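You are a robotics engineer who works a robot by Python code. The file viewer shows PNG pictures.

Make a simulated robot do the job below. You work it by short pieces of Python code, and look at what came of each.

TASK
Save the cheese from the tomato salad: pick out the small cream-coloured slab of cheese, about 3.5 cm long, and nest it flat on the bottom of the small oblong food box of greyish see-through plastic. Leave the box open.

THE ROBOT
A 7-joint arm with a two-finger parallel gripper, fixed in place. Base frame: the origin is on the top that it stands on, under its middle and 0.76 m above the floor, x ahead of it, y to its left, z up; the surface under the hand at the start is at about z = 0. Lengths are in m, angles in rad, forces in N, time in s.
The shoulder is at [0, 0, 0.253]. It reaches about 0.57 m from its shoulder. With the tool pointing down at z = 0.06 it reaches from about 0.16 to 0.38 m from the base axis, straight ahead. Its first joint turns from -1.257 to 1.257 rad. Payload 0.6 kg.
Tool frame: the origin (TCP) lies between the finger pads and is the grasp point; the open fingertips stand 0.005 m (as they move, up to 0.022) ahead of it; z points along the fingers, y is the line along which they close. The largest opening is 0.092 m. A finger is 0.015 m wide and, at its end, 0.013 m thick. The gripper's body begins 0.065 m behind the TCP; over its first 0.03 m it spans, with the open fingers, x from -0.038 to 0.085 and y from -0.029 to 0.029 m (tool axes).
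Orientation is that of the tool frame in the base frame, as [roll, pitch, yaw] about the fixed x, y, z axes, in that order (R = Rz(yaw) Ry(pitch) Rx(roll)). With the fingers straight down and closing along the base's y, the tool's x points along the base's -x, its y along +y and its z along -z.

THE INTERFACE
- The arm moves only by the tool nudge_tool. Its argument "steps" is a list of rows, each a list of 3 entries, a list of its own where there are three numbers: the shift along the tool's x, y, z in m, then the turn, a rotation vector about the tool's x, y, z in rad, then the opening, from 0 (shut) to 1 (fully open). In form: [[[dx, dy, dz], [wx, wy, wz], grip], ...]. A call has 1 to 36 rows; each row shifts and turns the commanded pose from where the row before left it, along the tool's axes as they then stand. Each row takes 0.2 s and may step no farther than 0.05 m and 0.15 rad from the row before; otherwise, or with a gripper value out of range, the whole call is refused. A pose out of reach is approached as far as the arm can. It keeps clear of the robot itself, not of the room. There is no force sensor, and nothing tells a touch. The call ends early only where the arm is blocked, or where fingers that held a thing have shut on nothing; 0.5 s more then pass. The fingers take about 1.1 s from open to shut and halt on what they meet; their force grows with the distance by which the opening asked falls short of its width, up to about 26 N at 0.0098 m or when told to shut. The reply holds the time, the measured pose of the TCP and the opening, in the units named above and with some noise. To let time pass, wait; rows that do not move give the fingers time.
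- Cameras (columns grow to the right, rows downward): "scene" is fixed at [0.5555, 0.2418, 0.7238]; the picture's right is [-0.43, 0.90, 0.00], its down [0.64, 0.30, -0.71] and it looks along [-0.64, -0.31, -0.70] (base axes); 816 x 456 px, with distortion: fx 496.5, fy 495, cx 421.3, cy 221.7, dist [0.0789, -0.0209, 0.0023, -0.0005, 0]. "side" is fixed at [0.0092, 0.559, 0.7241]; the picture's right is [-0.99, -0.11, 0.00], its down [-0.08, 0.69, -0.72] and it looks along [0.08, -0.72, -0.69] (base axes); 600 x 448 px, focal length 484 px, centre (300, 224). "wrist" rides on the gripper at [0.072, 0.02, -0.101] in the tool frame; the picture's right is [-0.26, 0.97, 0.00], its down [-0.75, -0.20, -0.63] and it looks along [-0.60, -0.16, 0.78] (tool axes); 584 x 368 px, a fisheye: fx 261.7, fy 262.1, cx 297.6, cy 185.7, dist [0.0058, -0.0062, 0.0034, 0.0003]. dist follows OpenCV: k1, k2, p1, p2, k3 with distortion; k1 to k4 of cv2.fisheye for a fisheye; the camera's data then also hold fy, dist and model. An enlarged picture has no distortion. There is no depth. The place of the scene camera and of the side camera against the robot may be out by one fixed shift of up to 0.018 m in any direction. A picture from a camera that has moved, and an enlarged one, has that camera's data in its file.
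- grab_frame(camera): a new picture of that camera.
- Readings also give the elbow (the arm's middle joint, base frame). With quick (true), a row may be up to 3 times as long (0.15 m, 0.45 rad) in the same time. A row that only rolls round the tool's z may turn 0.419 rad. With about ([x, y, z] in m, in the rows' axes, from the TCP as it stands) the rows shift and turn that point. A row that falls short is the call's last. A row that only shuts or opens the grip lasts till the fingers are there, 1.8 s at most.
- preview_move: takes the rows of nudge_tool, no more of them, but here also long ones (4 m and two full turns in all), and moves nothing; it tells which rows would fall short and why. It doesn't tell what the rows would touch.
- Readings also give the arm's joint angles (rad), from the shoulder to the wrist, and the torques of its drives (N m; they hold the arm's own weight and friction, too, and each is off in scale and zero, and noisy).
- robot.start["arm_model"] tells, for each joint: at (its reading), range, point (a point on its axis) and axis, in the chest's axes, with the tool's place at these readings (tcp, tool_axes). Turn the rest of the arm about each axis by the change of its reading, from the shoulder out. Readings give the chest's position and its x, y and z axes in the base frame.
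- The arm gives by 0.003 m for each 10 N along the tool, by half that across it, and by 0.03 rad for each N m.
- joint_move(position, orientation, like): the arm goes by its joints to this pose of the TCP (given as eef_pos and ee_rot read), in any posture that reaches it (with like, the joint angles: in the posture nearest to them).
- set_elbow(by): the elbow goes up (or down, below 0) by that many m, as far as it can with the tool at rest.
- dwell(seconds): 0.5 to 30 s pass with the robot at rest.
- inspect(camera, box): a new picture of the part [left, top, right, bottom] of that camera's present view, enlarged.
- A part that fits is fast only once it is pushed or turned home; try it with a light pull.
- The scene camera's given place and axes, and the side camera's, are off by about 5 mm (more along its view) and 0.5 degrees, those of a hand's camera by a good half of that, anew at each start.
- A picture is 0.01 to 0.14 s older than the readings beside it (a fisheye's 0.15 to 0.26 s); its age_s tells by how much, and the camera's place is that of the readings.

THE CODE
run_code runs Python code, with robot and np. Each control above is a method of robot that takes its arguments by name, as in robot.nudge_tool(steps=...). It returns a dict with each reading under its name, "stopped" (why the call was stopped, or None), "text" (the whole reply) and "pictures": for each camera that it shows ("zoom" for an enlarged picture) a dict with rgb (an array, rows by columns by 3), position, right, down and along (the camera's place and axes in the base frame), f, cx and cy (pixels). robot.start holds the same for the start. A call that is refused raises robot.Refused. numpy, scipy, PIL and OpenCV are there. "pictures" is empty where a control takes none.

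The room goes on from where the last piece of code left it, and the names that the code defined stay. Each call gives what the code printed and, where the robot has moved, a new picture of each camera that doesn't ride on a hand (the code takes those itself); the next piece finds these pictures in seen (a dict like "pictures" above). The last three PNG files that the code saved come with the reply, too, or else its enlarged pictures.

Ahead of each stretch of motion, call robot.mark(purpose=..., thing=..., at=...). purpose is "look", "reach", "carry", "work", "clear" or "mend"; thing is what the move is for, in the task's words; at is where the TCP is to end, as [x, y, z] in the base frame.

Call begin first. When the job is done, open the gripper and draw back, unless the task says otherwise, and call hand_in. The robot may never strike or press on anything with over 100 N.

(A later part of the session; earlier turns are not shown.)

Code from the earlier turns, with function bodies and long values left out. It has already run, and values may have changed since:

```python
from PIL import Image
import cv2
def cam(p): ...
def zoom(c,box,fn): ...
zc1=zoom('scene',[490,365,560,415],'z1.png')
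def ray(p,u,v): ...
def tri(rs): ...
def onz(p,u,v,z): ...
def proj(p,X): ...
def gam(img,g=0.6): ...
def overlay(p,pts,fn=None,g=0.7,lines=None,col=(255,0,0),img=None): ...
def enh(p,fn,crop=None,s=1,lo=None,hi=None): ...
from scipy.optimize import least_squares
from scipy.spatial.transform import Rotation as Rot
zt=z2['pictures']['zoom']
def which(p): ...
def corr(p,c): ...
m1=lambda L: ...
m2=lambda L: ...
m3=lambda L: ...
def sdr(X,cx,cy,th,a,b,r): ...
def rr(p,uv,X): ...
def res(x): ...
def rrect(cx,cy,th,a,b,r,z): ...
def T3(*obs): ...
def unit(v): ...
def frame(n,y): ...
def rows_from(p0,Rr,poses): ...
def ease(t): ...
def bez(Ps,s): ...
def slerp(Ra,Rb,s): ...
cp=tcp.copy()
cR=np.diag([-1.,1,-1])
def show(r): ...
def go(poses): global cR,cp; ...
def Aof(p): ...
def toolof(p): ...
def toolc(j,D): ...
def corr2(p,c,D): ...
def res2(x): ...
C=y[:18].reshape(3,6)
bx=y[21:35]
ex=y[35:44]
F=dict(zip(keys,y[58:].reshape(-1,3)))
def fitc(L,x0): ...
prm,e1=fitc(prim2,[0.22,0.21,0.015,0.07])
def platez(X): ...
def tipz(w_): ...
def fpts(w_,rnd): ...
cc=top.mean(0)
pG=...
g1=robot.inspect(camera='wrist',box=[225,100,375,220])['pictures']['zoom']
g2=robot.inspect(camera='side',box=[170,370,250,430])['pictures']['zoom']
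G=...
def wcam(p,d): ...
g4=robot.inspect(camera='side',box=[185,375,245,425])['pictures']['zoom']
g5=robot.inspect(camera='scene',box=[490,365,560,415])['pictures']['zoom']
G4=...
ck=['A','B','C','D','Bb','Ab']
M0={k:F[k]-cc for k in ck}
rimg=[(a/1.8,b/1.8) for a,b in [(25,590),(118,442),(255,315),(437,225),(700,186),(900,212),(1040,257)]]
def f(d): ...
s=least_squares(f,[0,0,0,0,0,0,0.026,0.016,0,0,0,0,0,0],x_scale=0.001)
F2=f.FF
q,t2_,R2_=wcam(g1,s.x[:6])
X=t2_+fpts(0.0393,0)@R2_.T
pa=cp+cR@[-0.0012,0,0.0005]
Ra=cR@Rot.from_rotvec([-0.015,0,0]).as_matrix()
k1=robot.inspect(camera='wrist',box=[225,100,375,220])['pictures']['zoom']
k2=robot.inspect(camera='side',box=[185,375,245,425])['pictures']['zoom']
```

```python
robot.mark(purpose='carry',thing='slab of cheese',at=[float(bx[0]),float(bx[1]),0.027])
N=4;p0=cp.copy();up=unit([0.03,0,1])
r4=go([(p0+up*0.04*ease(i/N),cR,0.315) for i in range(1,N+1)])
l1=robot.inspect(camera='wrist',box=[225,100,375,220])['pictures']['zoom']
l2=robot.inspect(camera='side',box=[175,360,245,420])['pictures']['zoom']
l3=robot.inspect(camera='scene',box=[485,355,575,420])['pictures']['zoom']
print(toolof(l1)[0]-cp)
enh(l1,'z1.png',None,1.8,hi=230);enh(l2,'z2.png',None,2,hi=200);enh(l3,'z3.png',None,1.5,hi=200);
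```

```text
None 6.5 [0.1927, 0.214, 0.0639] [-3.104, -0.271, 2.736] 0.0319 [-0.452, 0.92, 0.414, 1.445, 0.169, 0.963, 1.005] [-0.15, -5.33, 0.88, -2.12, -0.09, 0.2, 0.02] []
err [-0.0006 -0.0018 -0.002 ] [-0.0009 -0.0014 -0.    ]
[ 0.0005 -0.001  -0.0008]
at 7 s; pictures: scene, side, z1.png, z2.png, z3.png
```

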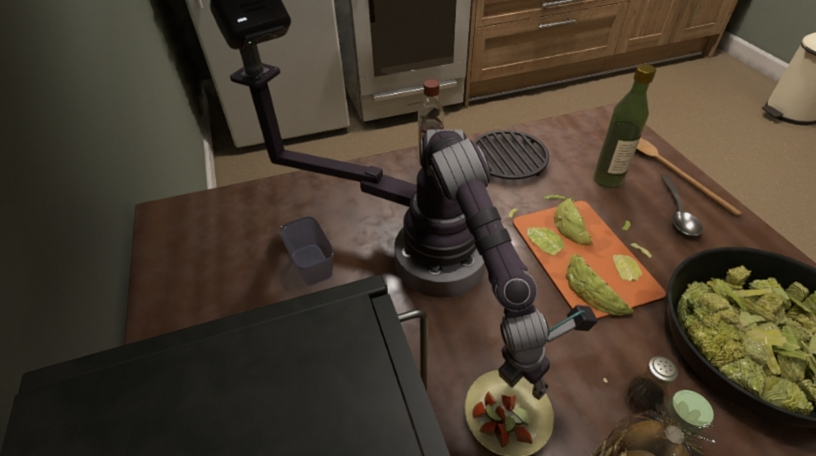

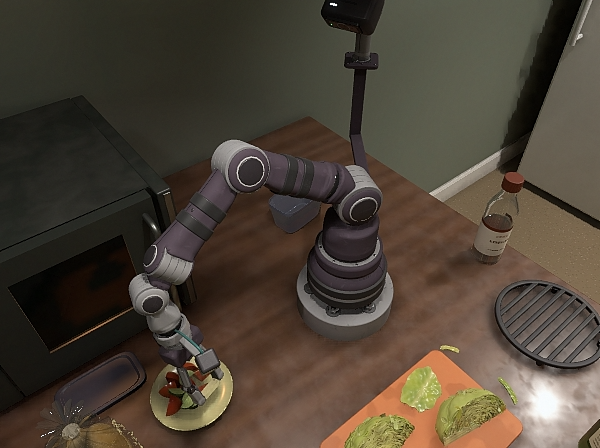

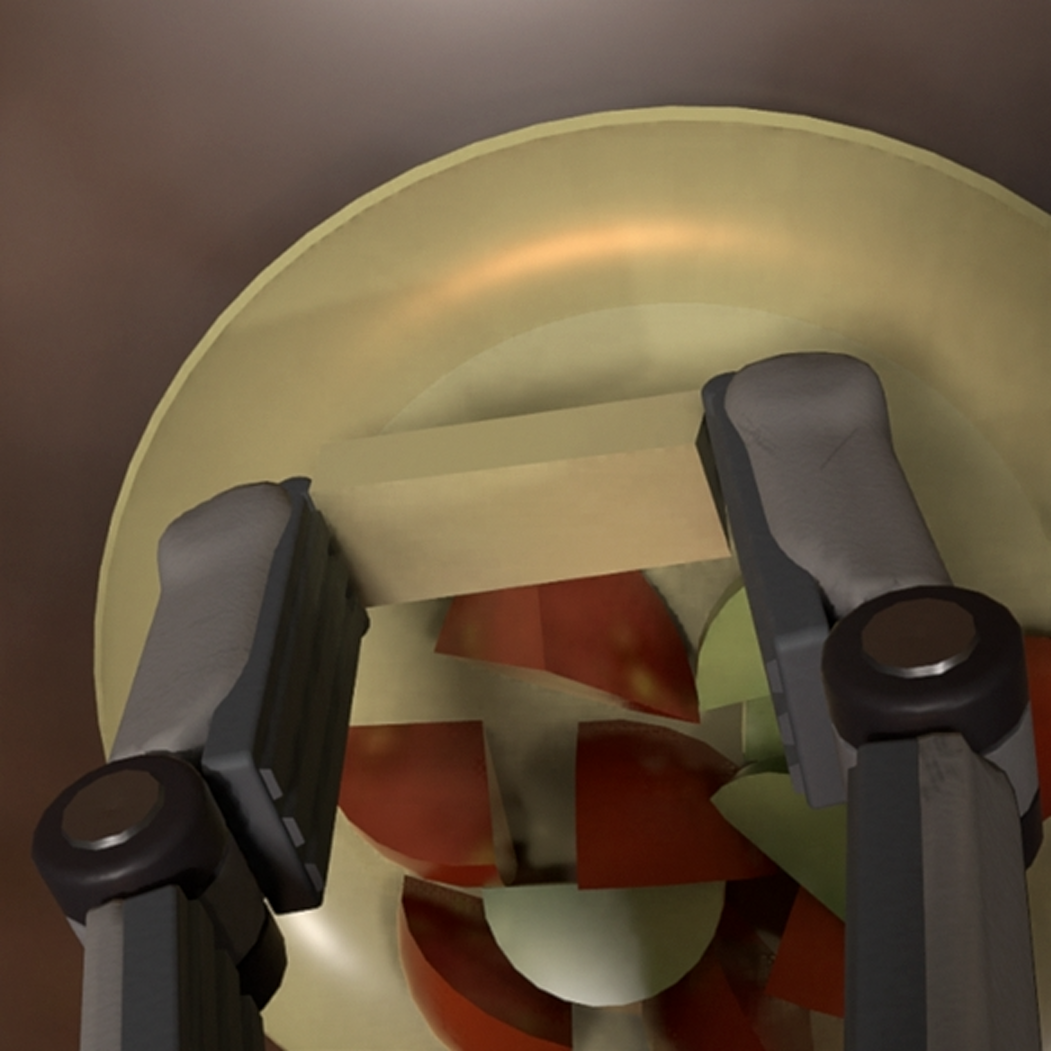

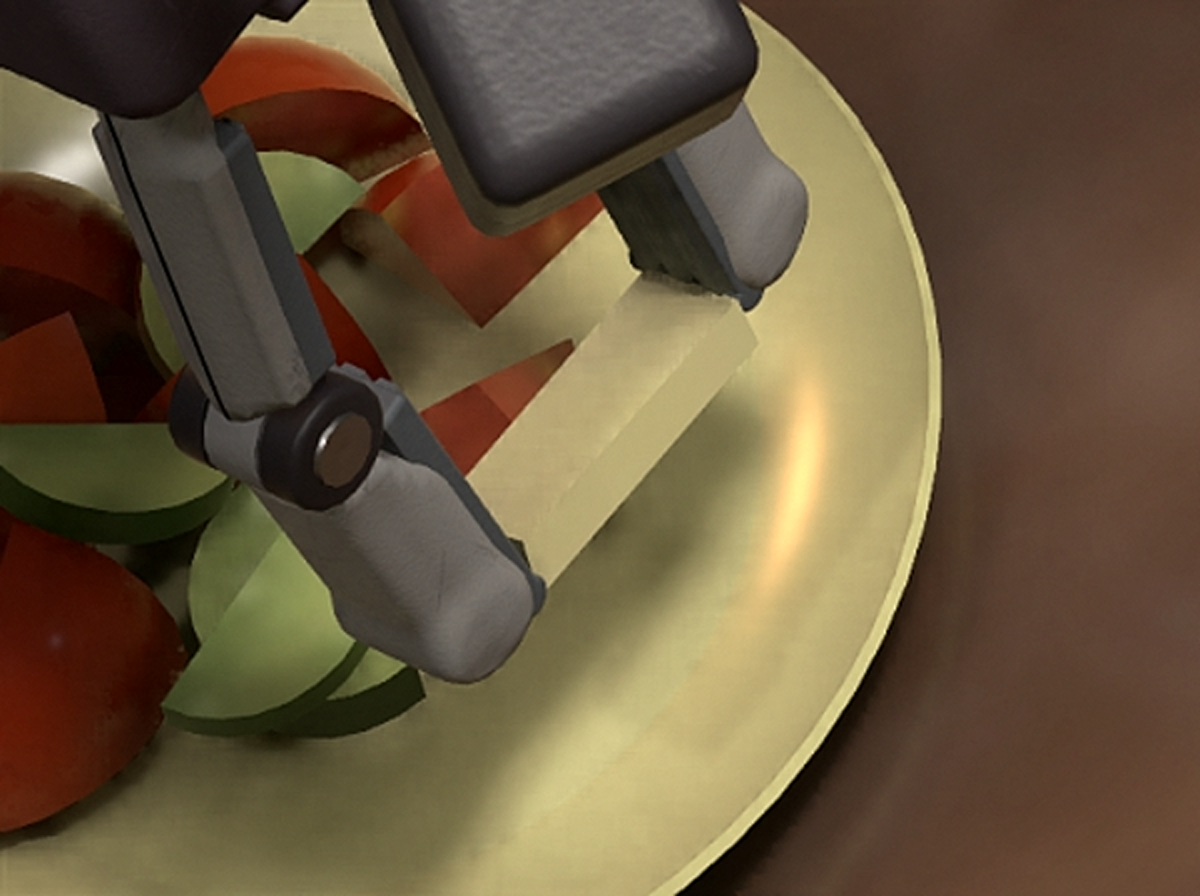

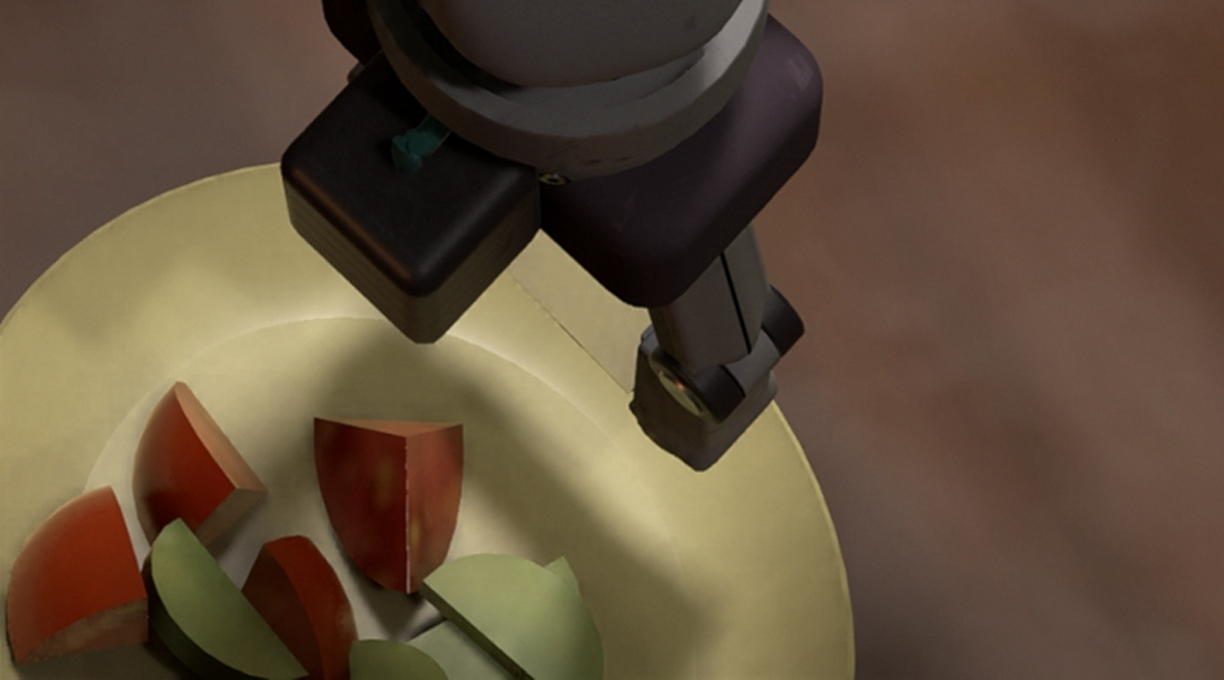

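```python
Rb=frame([0,0,1],[np.cos(bx[2]),np.sin(bx[2]),0]);bc=np.array([bx[0],bx[1],0])
end=bc+[0,0,0.112]
ctrl=[cp,cp+[-0.02,-0.04,0.085],[0.165,0.04,0.15],[0.2,-0.08,0.15],end+[0.01,0.015,0.045],end]
ss=np.linspace(0,1,400);PP=np.array([bez(ctrl,s) for s in ss]);L=np.r_[0,np.cumsum(np.linalg.norm(np.diff(PP,axis=0),axis=1))];print(L[-1])
N=17;poses=[]
for i in range(1,N+1):
    e=ease(i/N);s=np.interp(e*L[-1],L,ss)
    poses.append((bez(ctrl,s),slerp(cR,Rb,ease(min(1,i/7))),0.315))
sph=[([0,0,0.01],0.03),([0,0,-0.025],0.036),([0,0,-0.075],0.036),([-0.03,0,-0.1],0.025),([0.08,0.022,-0.111],0.021),([0,0,-0.126],0.035),([0,0,-0.184],0.04)]
c0=np.array([0.261,0.036]);ua=unit([0.70,-0.71]);ub=np.array([-ua[1],ua[0]])
def dmw(X):
    d=X[:2]-c0;a=max(0,-0.012-d@ua);b=max(0,-d@ub);c=max(0,X[2]-0.27)
    dh=np.hypot(np.linalg.norm(X[:2]-[0.271,0.093]),max(0,X[2]-0.246))-0.008
    return min(np.sqrt(a*a+b*b+c*c),dh)
def dbase(X): return np.linalg.norm(X[:2])-np.interp(X[2],[0.05,0.13,0.18,0.3],[0.085,0.07,0.05,0.05])
def dbar(X): return np.hypot(X[0],X[2]-0.13)-0.016 if X[1]<0 else 1
for p,R_,g in poses:
    print(p,*[round(min(fn(p+R_@np.array(c))-r for c,r in sph),3) for fn in(dmw,dbase,dbar)])
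rows=rows_from(cp,cR,poses);print(max(np.linalg.norm(r[0]) for r in rows),max(np.linalg.norm(r[1]) for r in rows))
print(robot.preview_move(steps=rows_from(cp,cR,poses+[(bc+[0,0,0.026],Rb,0.315)]))['text'])
pb=robot.inspect(camera='scene',box=[250,130,450,290])['pictures']['zoom']
overlay(corr(pb,C),None,'z1.png',lines=[[[0,-0.05,0.13],[0,-0.34,0.13]],[[0.016,-0.05,0.13],[0.016,-0.34,0.13]]]);
```

```text
0.47518726349262747
[0.1923 0.2137 0.0701] 0.065 0.173 0.96
[0.1896 0.2066 0.0812] 0.064 0.169 0.96
[0.1858 0.1926 0.0963] 0.059 0.159 0.96
[0.1819 0.1704 0.1116] 0.046 0.143 0.96
[0.1787 0.1407 0.1246] 0.036 0.124 0.96
[0.1765 0.1054 0.1342] 0.036 0.104 0.96
[0.1746 0.0665 0.1409] 0.029 0.087 0.96
[0.1725 0.0254 0.1451] 0.042 0.076 0.96
[ 0.1692 -0.0162  0.1474] 0.067 0.056 0.122
[ 0.1641 -0.0572  0.1482] 0.098 0.041 0.118
[ 0.1567 -0.096   0.1474] 0.131 0.038 0.11
[ 0.1472 -0.1313  0.145 ] 0.163 0.045 0.101
[ 0.1362 -0.1617  0.1408] 0.192 0.057 0.089
[ 0.1251 -0.1858  0.1343] 0.217 0.071 0.076
[ 0.1159 -0.2024  0.1254] 0.234 0.081 0.066
[ 0.1107 -0.2106  0.1162] 0.242 0.086 0.059
[ 0.1095 -0.2124  0.112 ] 0.243 0.088 0.058
0.041874723637110416 0.07511450600662561
every row is in reach
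at 7 s; pictures: scene, side, z1.png
```

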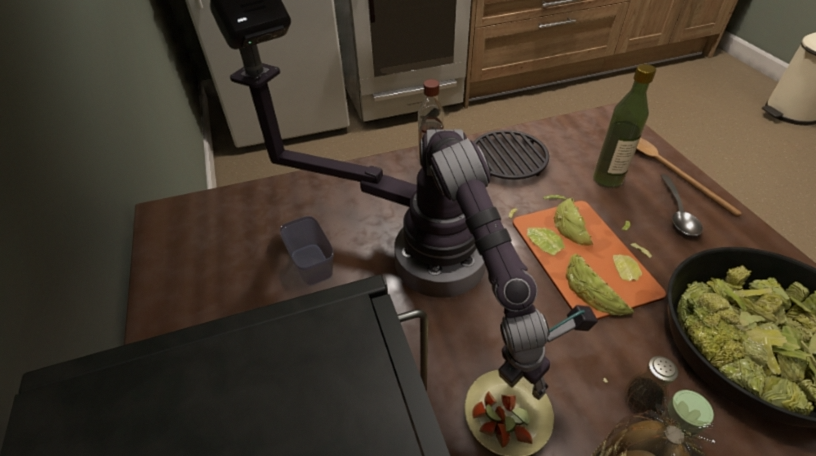

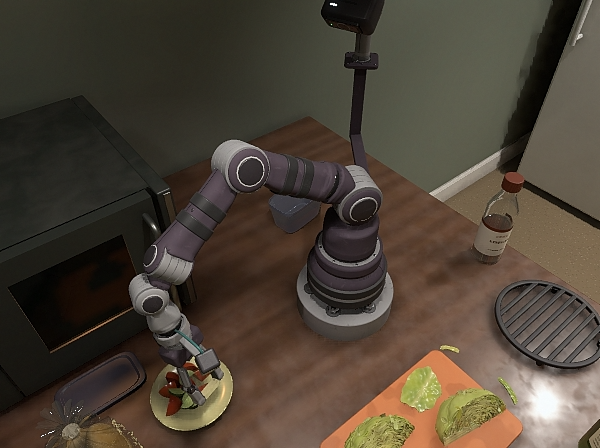

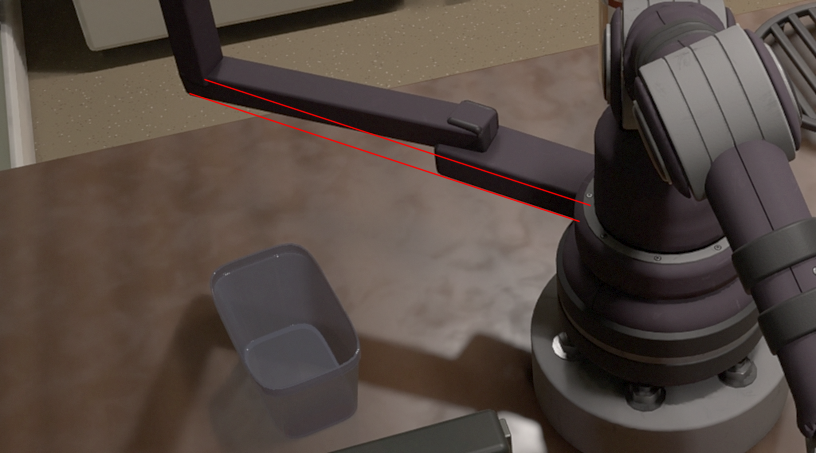

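```python
ctrl=[cp,cp+[-0.027,-0.04,0.085],[0.148,0.04,0.15],[0.205,-0.08,0.15],end+[0.01,0.015,0.045],end]
PP=np.array([bez(ctrl,s) for s in ss]);L=np.r_[0,np.cumsum(np.linalg.norm(np.diff(PP,axis=0),axis=1))]
poses=[]
for i in range(1,N+1):
    e=ease(i/N);s=np.interp(e*L[-1],L,ss)
    poses.append((bez(ctrl,s),slerp(cR,Rb,ease(min(1,i/7))),0.315))
print([round(min(fn(p+R_@np.array(c))-r for c,r in sph for p,R_,g in poses),3) for fn in(dmw,dbase,dbar)])
t=robot.preview_move(steps=rows_from(cp,cR,poses+[(bc+[0,0,0.026],Rb,0.315)]))['text'];print(t)
if 'every row is in reach' in t:
    robot.mark(purpose='carry',thing='slab of cheese',at=[float(bx[0]),float(bx[1]),0.027])
    r5=go(poses)
    b0=robot.grab_frame(camera='wrist')['pictures']['wrist']
    b1=robot.inspect(camera='wrist',box=[170,20,430,260])['pictures']['zoom']
    b2=robot.inspect(camera='scene',box=[250,170,370,295])['pictures']['zoom']
    b3=robot.inspect(camera='side',box=[245,145,350,243])['pictures']['zoom']
    b4=robot.inspect(camera='wrist',box=[225,100,375,220])['pictures']['zoom']
    print(toolof(b0)[0]-cp)
    Ls=[rrect(*bx[:3],*bx[4:7],bx[3]),rrect(*bx[:3],*bx[11:14],bx[10])]
    Image.fromarray(cv2.resize(overlay(corr(b1,C),None,lines=Ls),None,fx=1.6,fy=1.6)).save('z1.png')
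    Image.fromarray(np.hstack([overlay(corr(b2,C),None,lines=Ls)[:448],overlay(corr(b3,C),None,lines=Ls)])).save('z2.png')
    enh(b4,'z3.png',None,1.8,hi=230)
```

```text
[np.float64(0.036), np.float64(0.036), np.float64(0.058)]
every row is in reach
None 10.4 [0.111, -0.2129, 0.1135] [-3.138, -0.002, 2.519] 0.0319 [0.81, 0.414, -0.375, 1.991, -0.197, 0.752, -0.396] [0.32, -3.0, -0.52, -1.83, 0.06, -0.04, -0.06] []
err [ 0.0015 -0.0005  0.0015] [0.0036 0.002  0.0003]
[ 0.0025 -0.0005  0.0016]
at 10 s; pictures: scene, side, z1.png, z2.png, z3.png
```

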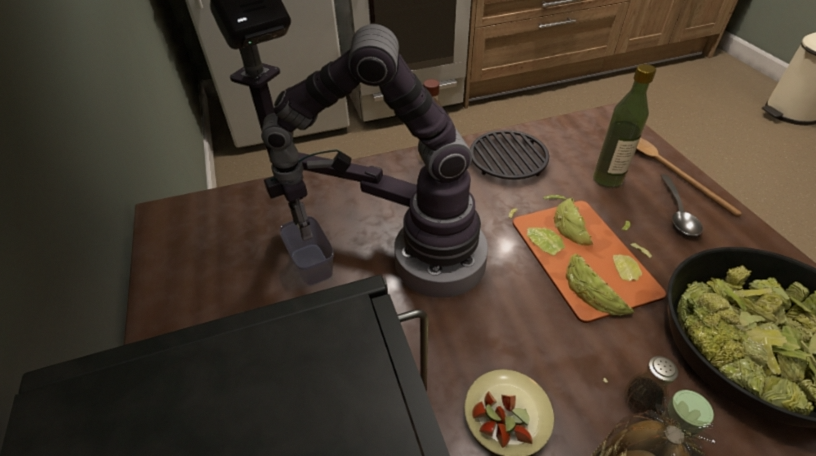

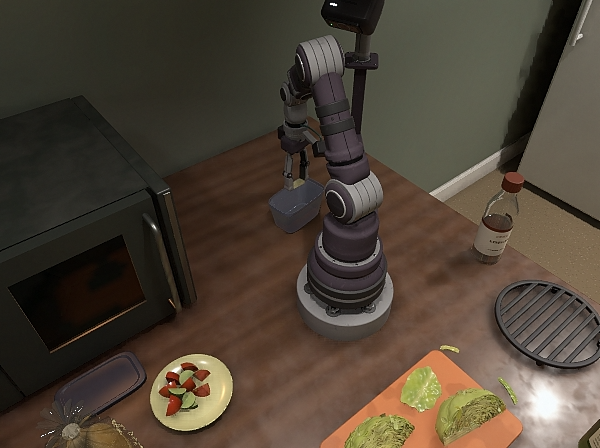

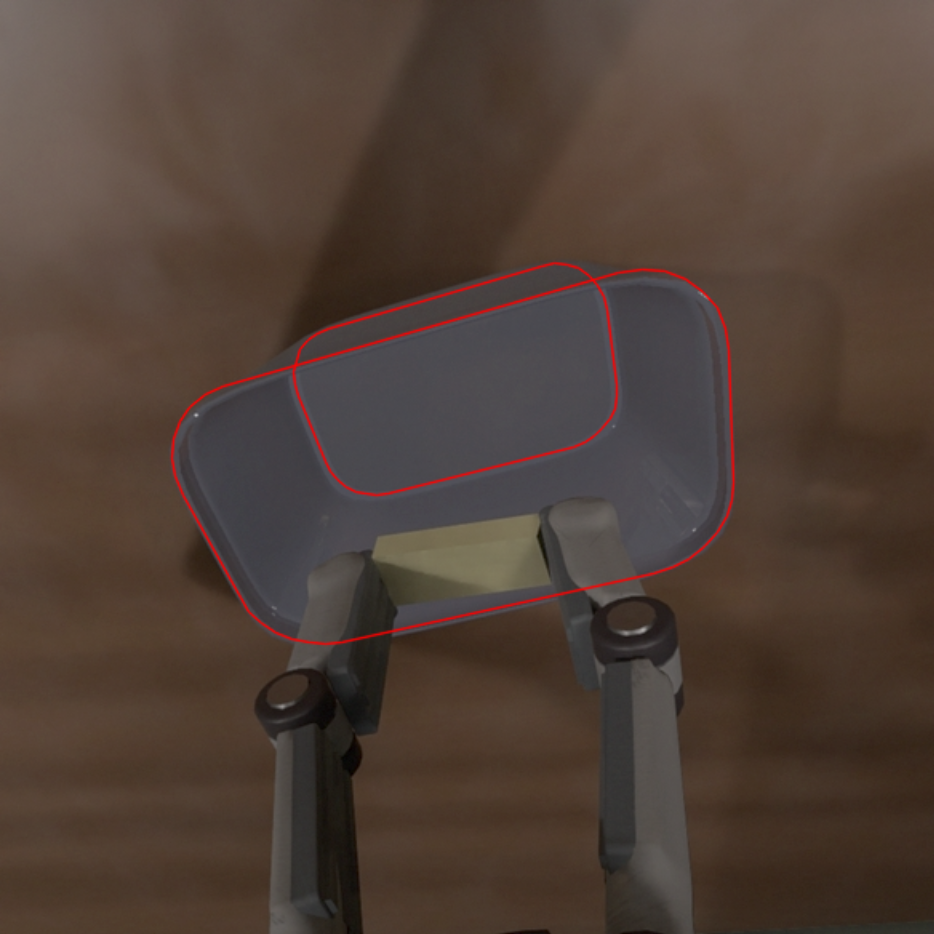

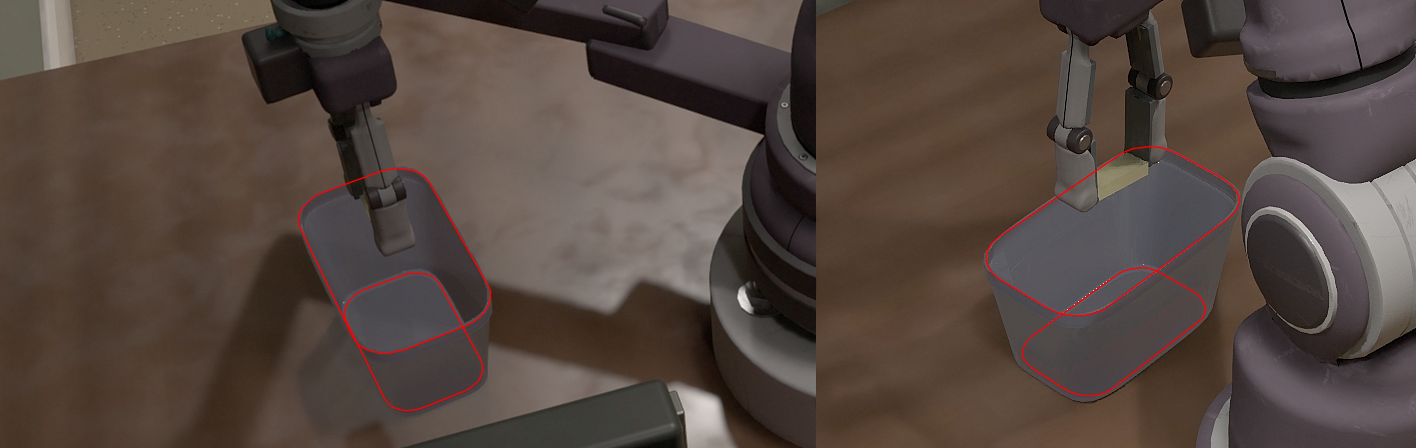

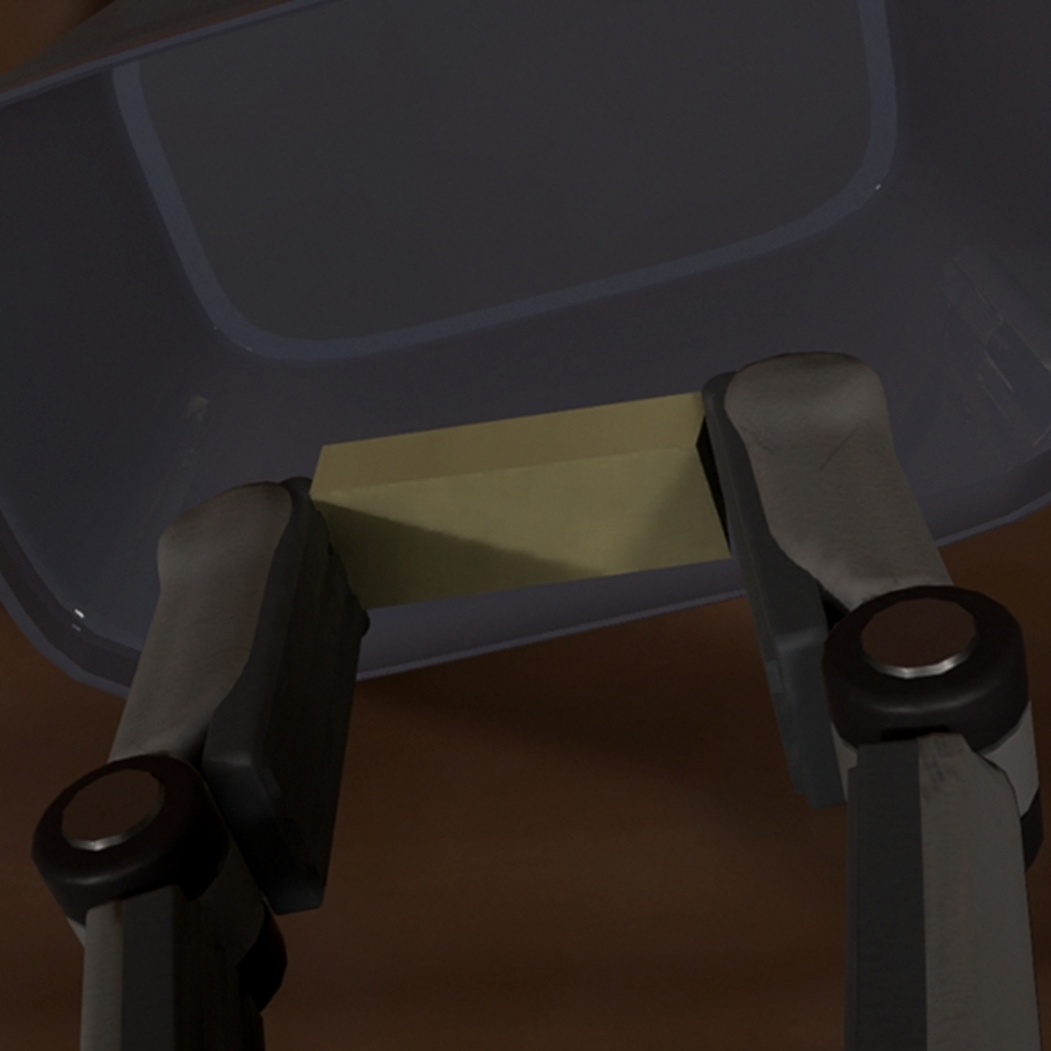

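```python
p0=cp.copy();pe=np.array([bx[0],bx[1],0.0258]);N=8
robot.mark(purpose='carry',thing='slab of cheese',at=pe.tolist())
prof=[0.07,0.25,0.48,0.69,0.85,0.94,0.985,1.0]
r6=go([(p0+(pe-p0)*s,cR,0.315) for s in prof])
c1=robot.inspect(camera='wrist',box=[170,20,430,260])['pictures']['zoom']
c2=robot.inspect(camera='scene',box=[260,205,360,295])['pictures']['zoom']
c3=robot.inspect(camera='side',box=[255,168,340,243])['pictures']['zoom']
c4=robot.inspect(camera='wrist',box=[225,100,375,220])['pictures']['zoom']
print(toolof(c1)[0],toolof(c1)[0]-cp)
Image.fromarray(cv2.resize(overlay(corr(c1,C),None,lines=Ls),None,fx=1.6,fy=1.6)).save('z1.png')
Image.fromarray(np.hstack([overlay(corr(c2,C),None,lines=Ls[:1])[:448],overlay(corr(c3,C),None,lines=Ls[:1])])).save('z2.png')
enh(c4,'z3.png',None,1.8,hi=150);
```

```text
None 12.4 [0.1093, -0.2138, 0.0264] [-3.136, -0.002, 2.519] 0.0319 [0.864, 0.771, -0.325, 2.0, -0.237, 0.386, -0.386] [0.09, -2.93, -0.3, -0.63, 0.02, -0.07, -0.01] []
err [-0.0002 -0.0014  0.0006] [0.0056 0.002  0.0003]
[ 0.1098 -0.2126  0.0262] [ 0.0003 -0.0002  0.0004]
at 12 s; pictures: scene, side, z1.png, z2.png, z3.png
```

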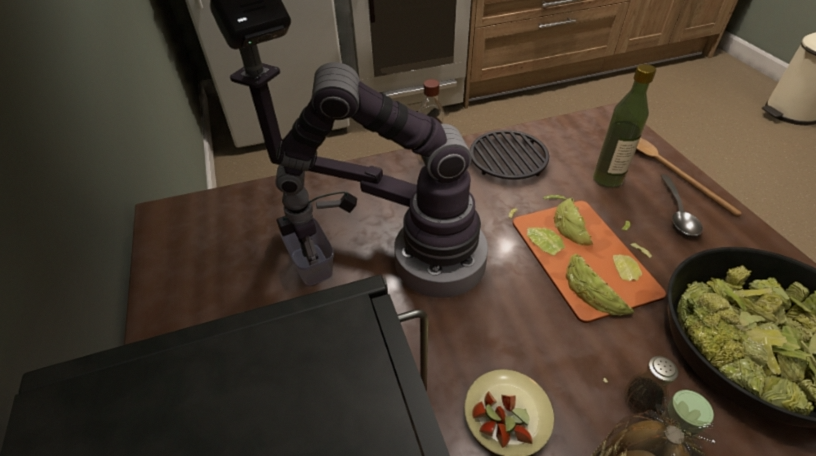

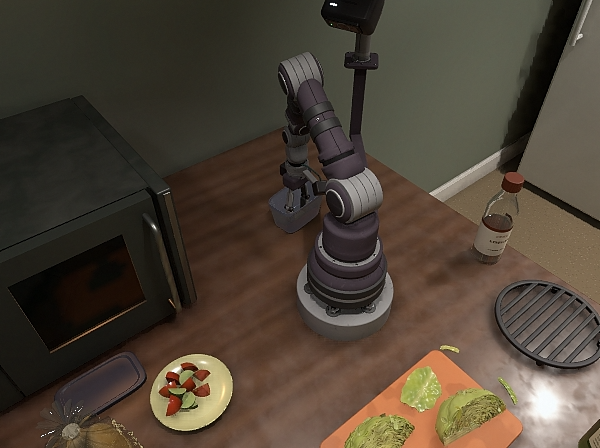

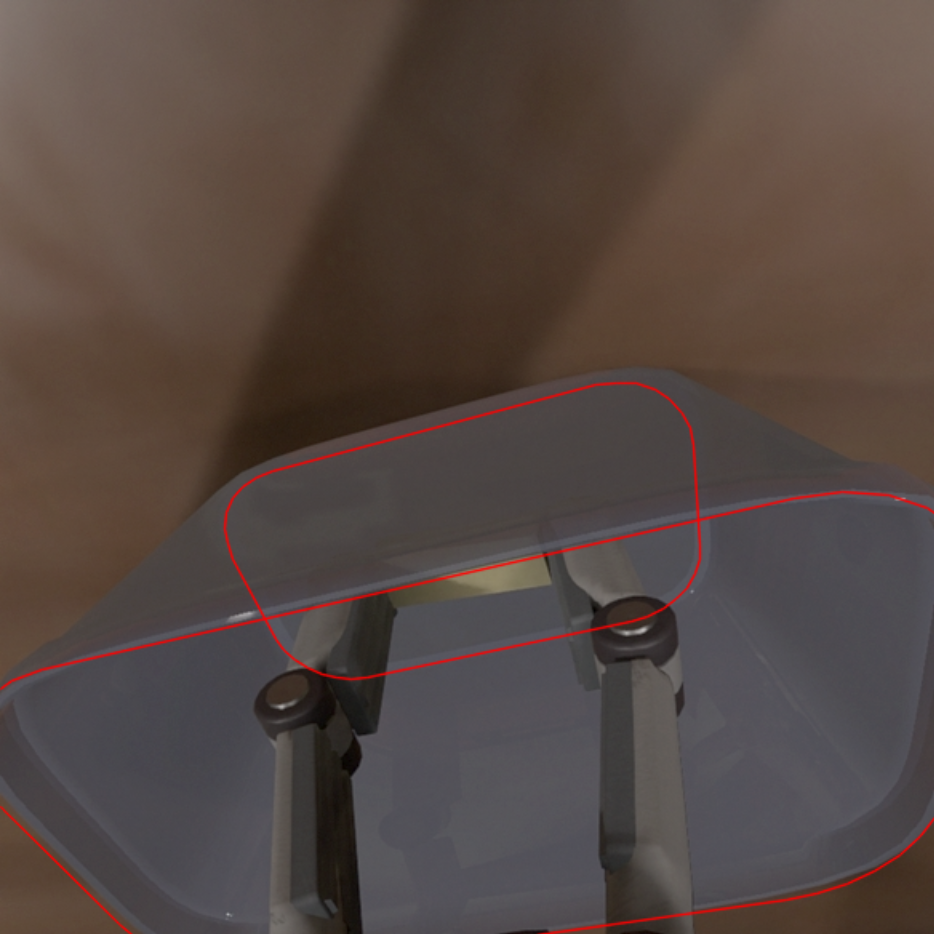

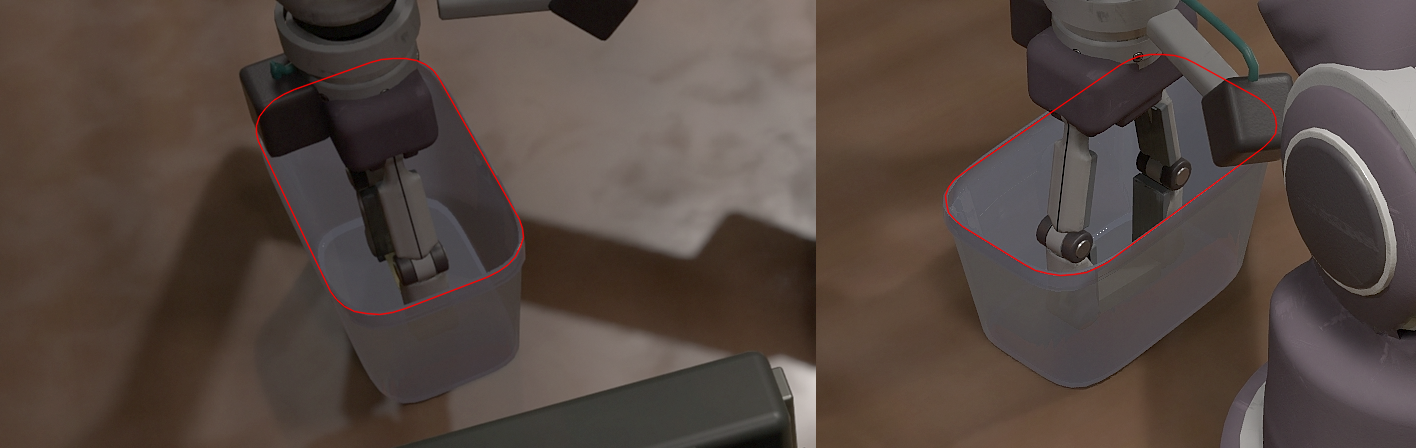

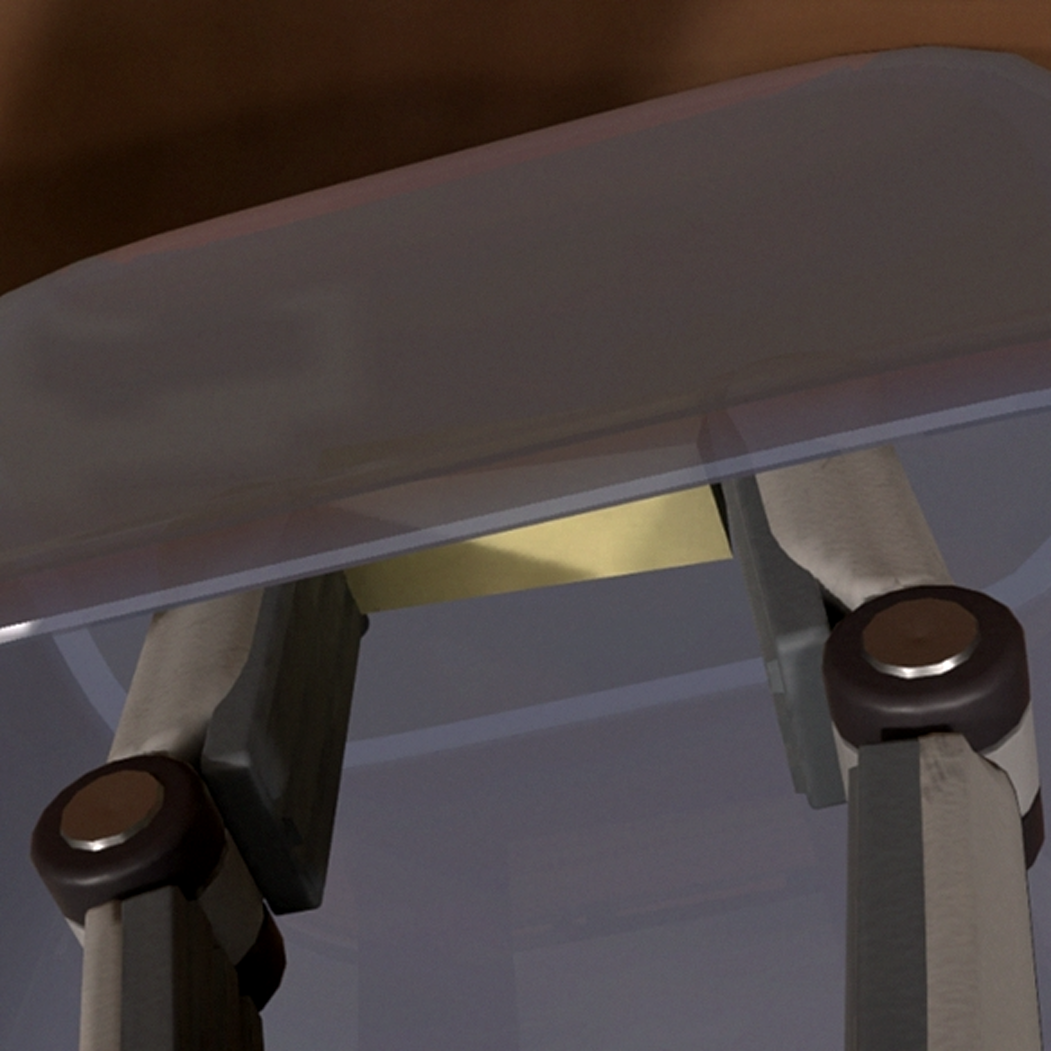

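```python
p0=cp.copy();pe=p0+[0,0,0.145]
robot.mark(purpose='clear',thing='slab of cheese',at=pe.tolist())
N=8
poses=[(p0,cR,0.46)]
for i in range(1,N+1):
    p=p0+(pe-p0)*ease(i/N);poses.append((p,cR,0.46 if p[2]<0.135 else 1.0))
t=robot.preview_move(steps=rows_from(cp,cR,poses))['text'];print(t)
r7=go(poses)
d0=robot.grab_frame(camera='wrist')['pictures']['wrist']
u,v=proj(corr(d0,C),[bc+[0,0,0.005]])[0];print(u,v)
d1=robot.inspect(camera='wrist',box=[int(u-85),max(0,int(v-65)),int(u+85),int(v+85)])['pictures']['zoom']
d4=robot.inspect(camera='wrist',box=[int(u-40),max(0,int(v-35)),int(u+40),int(v+35)])['pictures']['zoom']
d2=robot.inspect(camera='scene',box=[260,205,360,295])['pictures']['zoom']
d3=robot.inspect(camera='side',box=[255,168,340,243])['pictures']['zoom']
Image.fromarray(cv2.resize(overlay(corr(d1,C),None,lines=Ls[:1]),None,fx=1.5,fy=1.5)).save('z1.png')
Image.fromarray(np.hstack([overlay(corr(d2,C),None,lines=Ls[:1])[:448],overlay(corr(d3,C),None,lines=Ls[:1])])).save('z2.png')
enh(d4,'z3.png',None,1.8,hi=170);
```

```text
every row is in reach
None 15.2 [0.1095, -0.213, 0.1709] [-3.141, 0.004, 2.519] 0.0915 [0.784, 0.244, -0.401, 1.881, -0.187, 1.026, -0.389] [-0.16, -3.54, -0.34, -2.02, 0.1, 0.1, -0.06] []
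err [-0.     -0.0006  0.0001] [ 0.0006 -0.004   0.0003]
298.4626756739729 80.24145154829809
at 15 s; pictures: scene, side, z1.png, z2.png, z3.png
```

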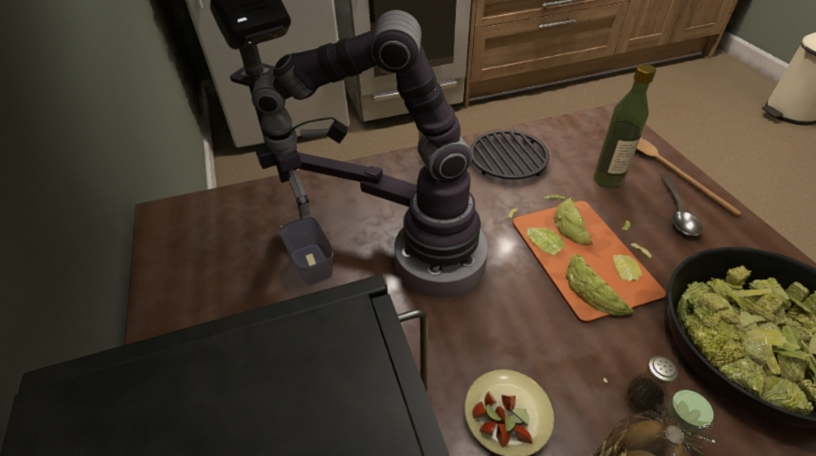

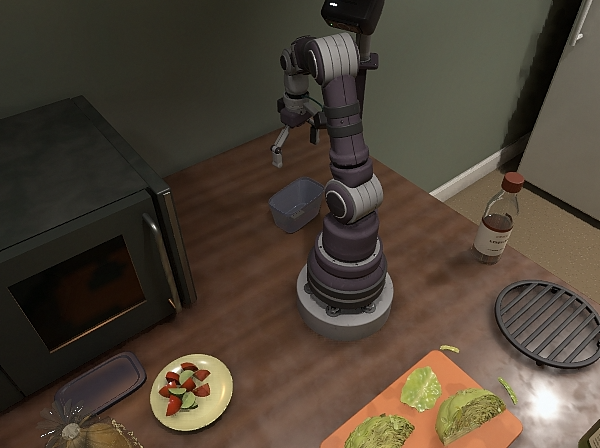

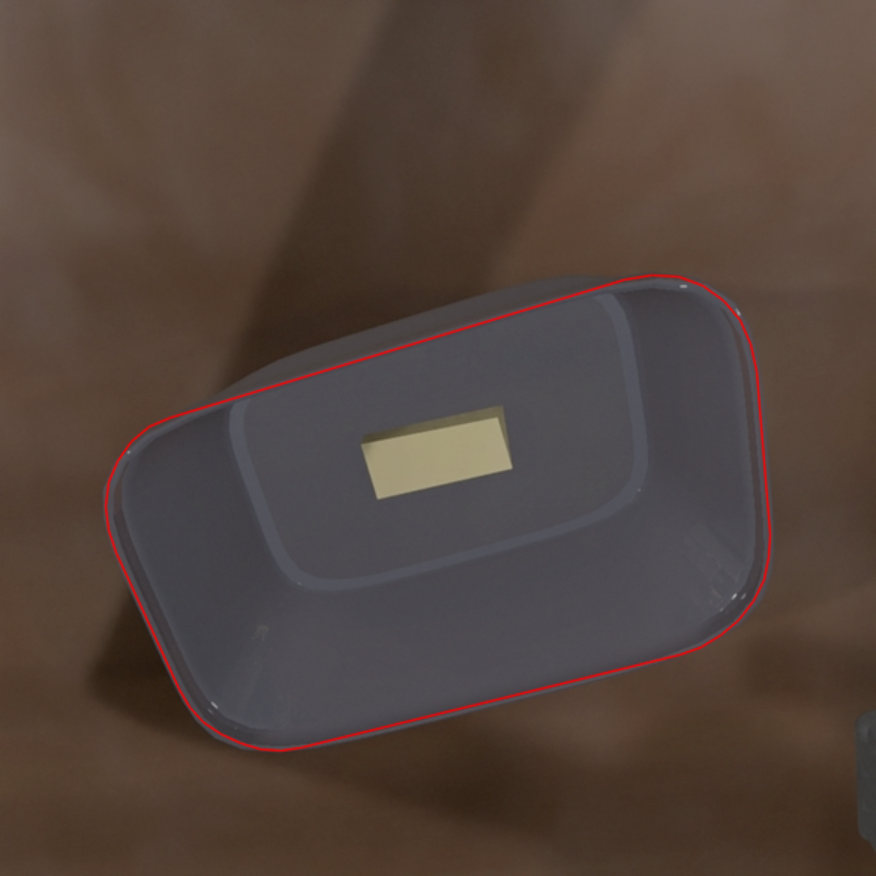

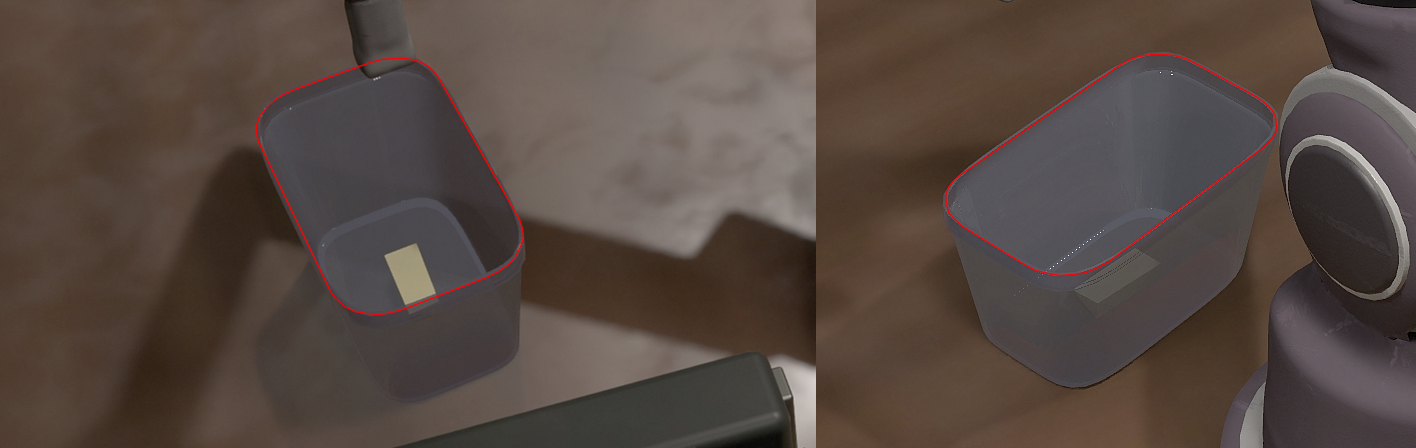

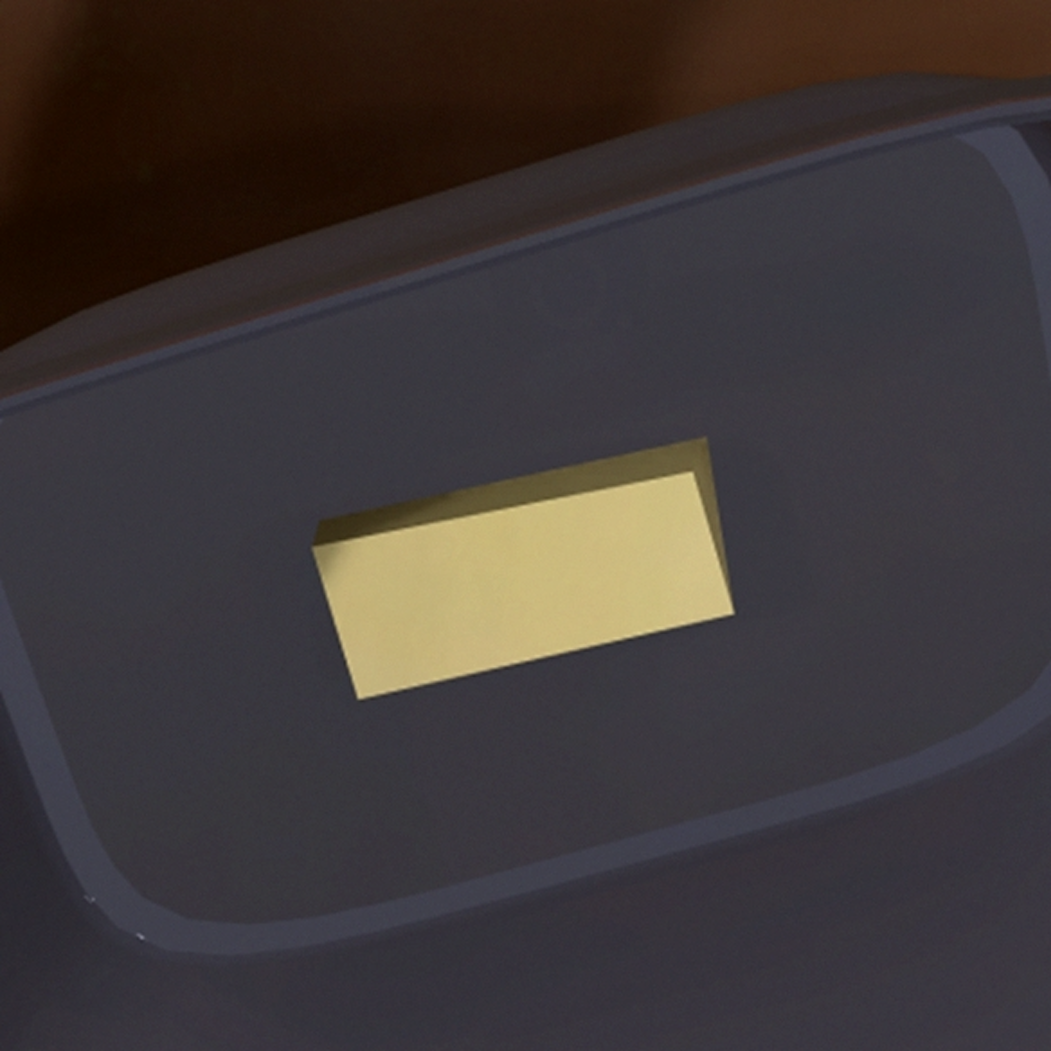

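```python
for k,a,b in [('A',(312,547),(416,243)),('D',(358,699),(384,254)),('B',(693,471),(436,294)),('C',(735,613),(406,306))]:
    print(k,T3((d4,(a[0]/1.8,a[1]/1.8)),(d2,b)))
e1=robot.inspect(camera='side',box=[135,340,250,440])['pictures']['zoom']
Image.fromarray(np.hstack([zt['rgb'],e1['rgb']])).save('z1.png')
```

```text
A (array([ 0.0938, -0.221 ,  0.0107]), [0.0002, 0.0002])
D (array([ 0.1039, -0.2281,  0.0113]), [0.0001, 0.0001])
B (array([ 0.1135, -0.1975,  0.014 ]), [0.0004, 0.0004])
C (array([ 0.1231, -0.2035,  0.0145]), [0.0006, 0.0006])
at 15 s; pictures: z1.png
```

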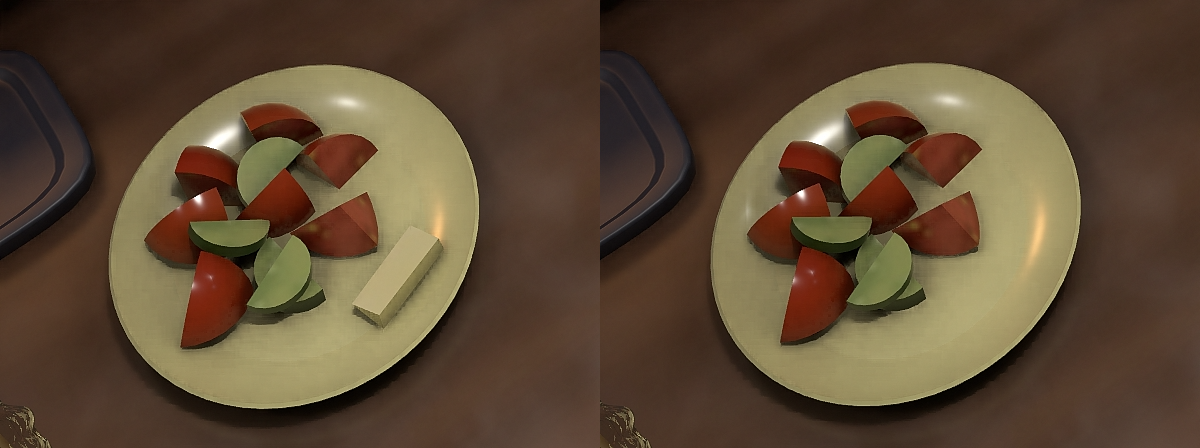

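Request:
hand_in()

```text
Handed in.
```

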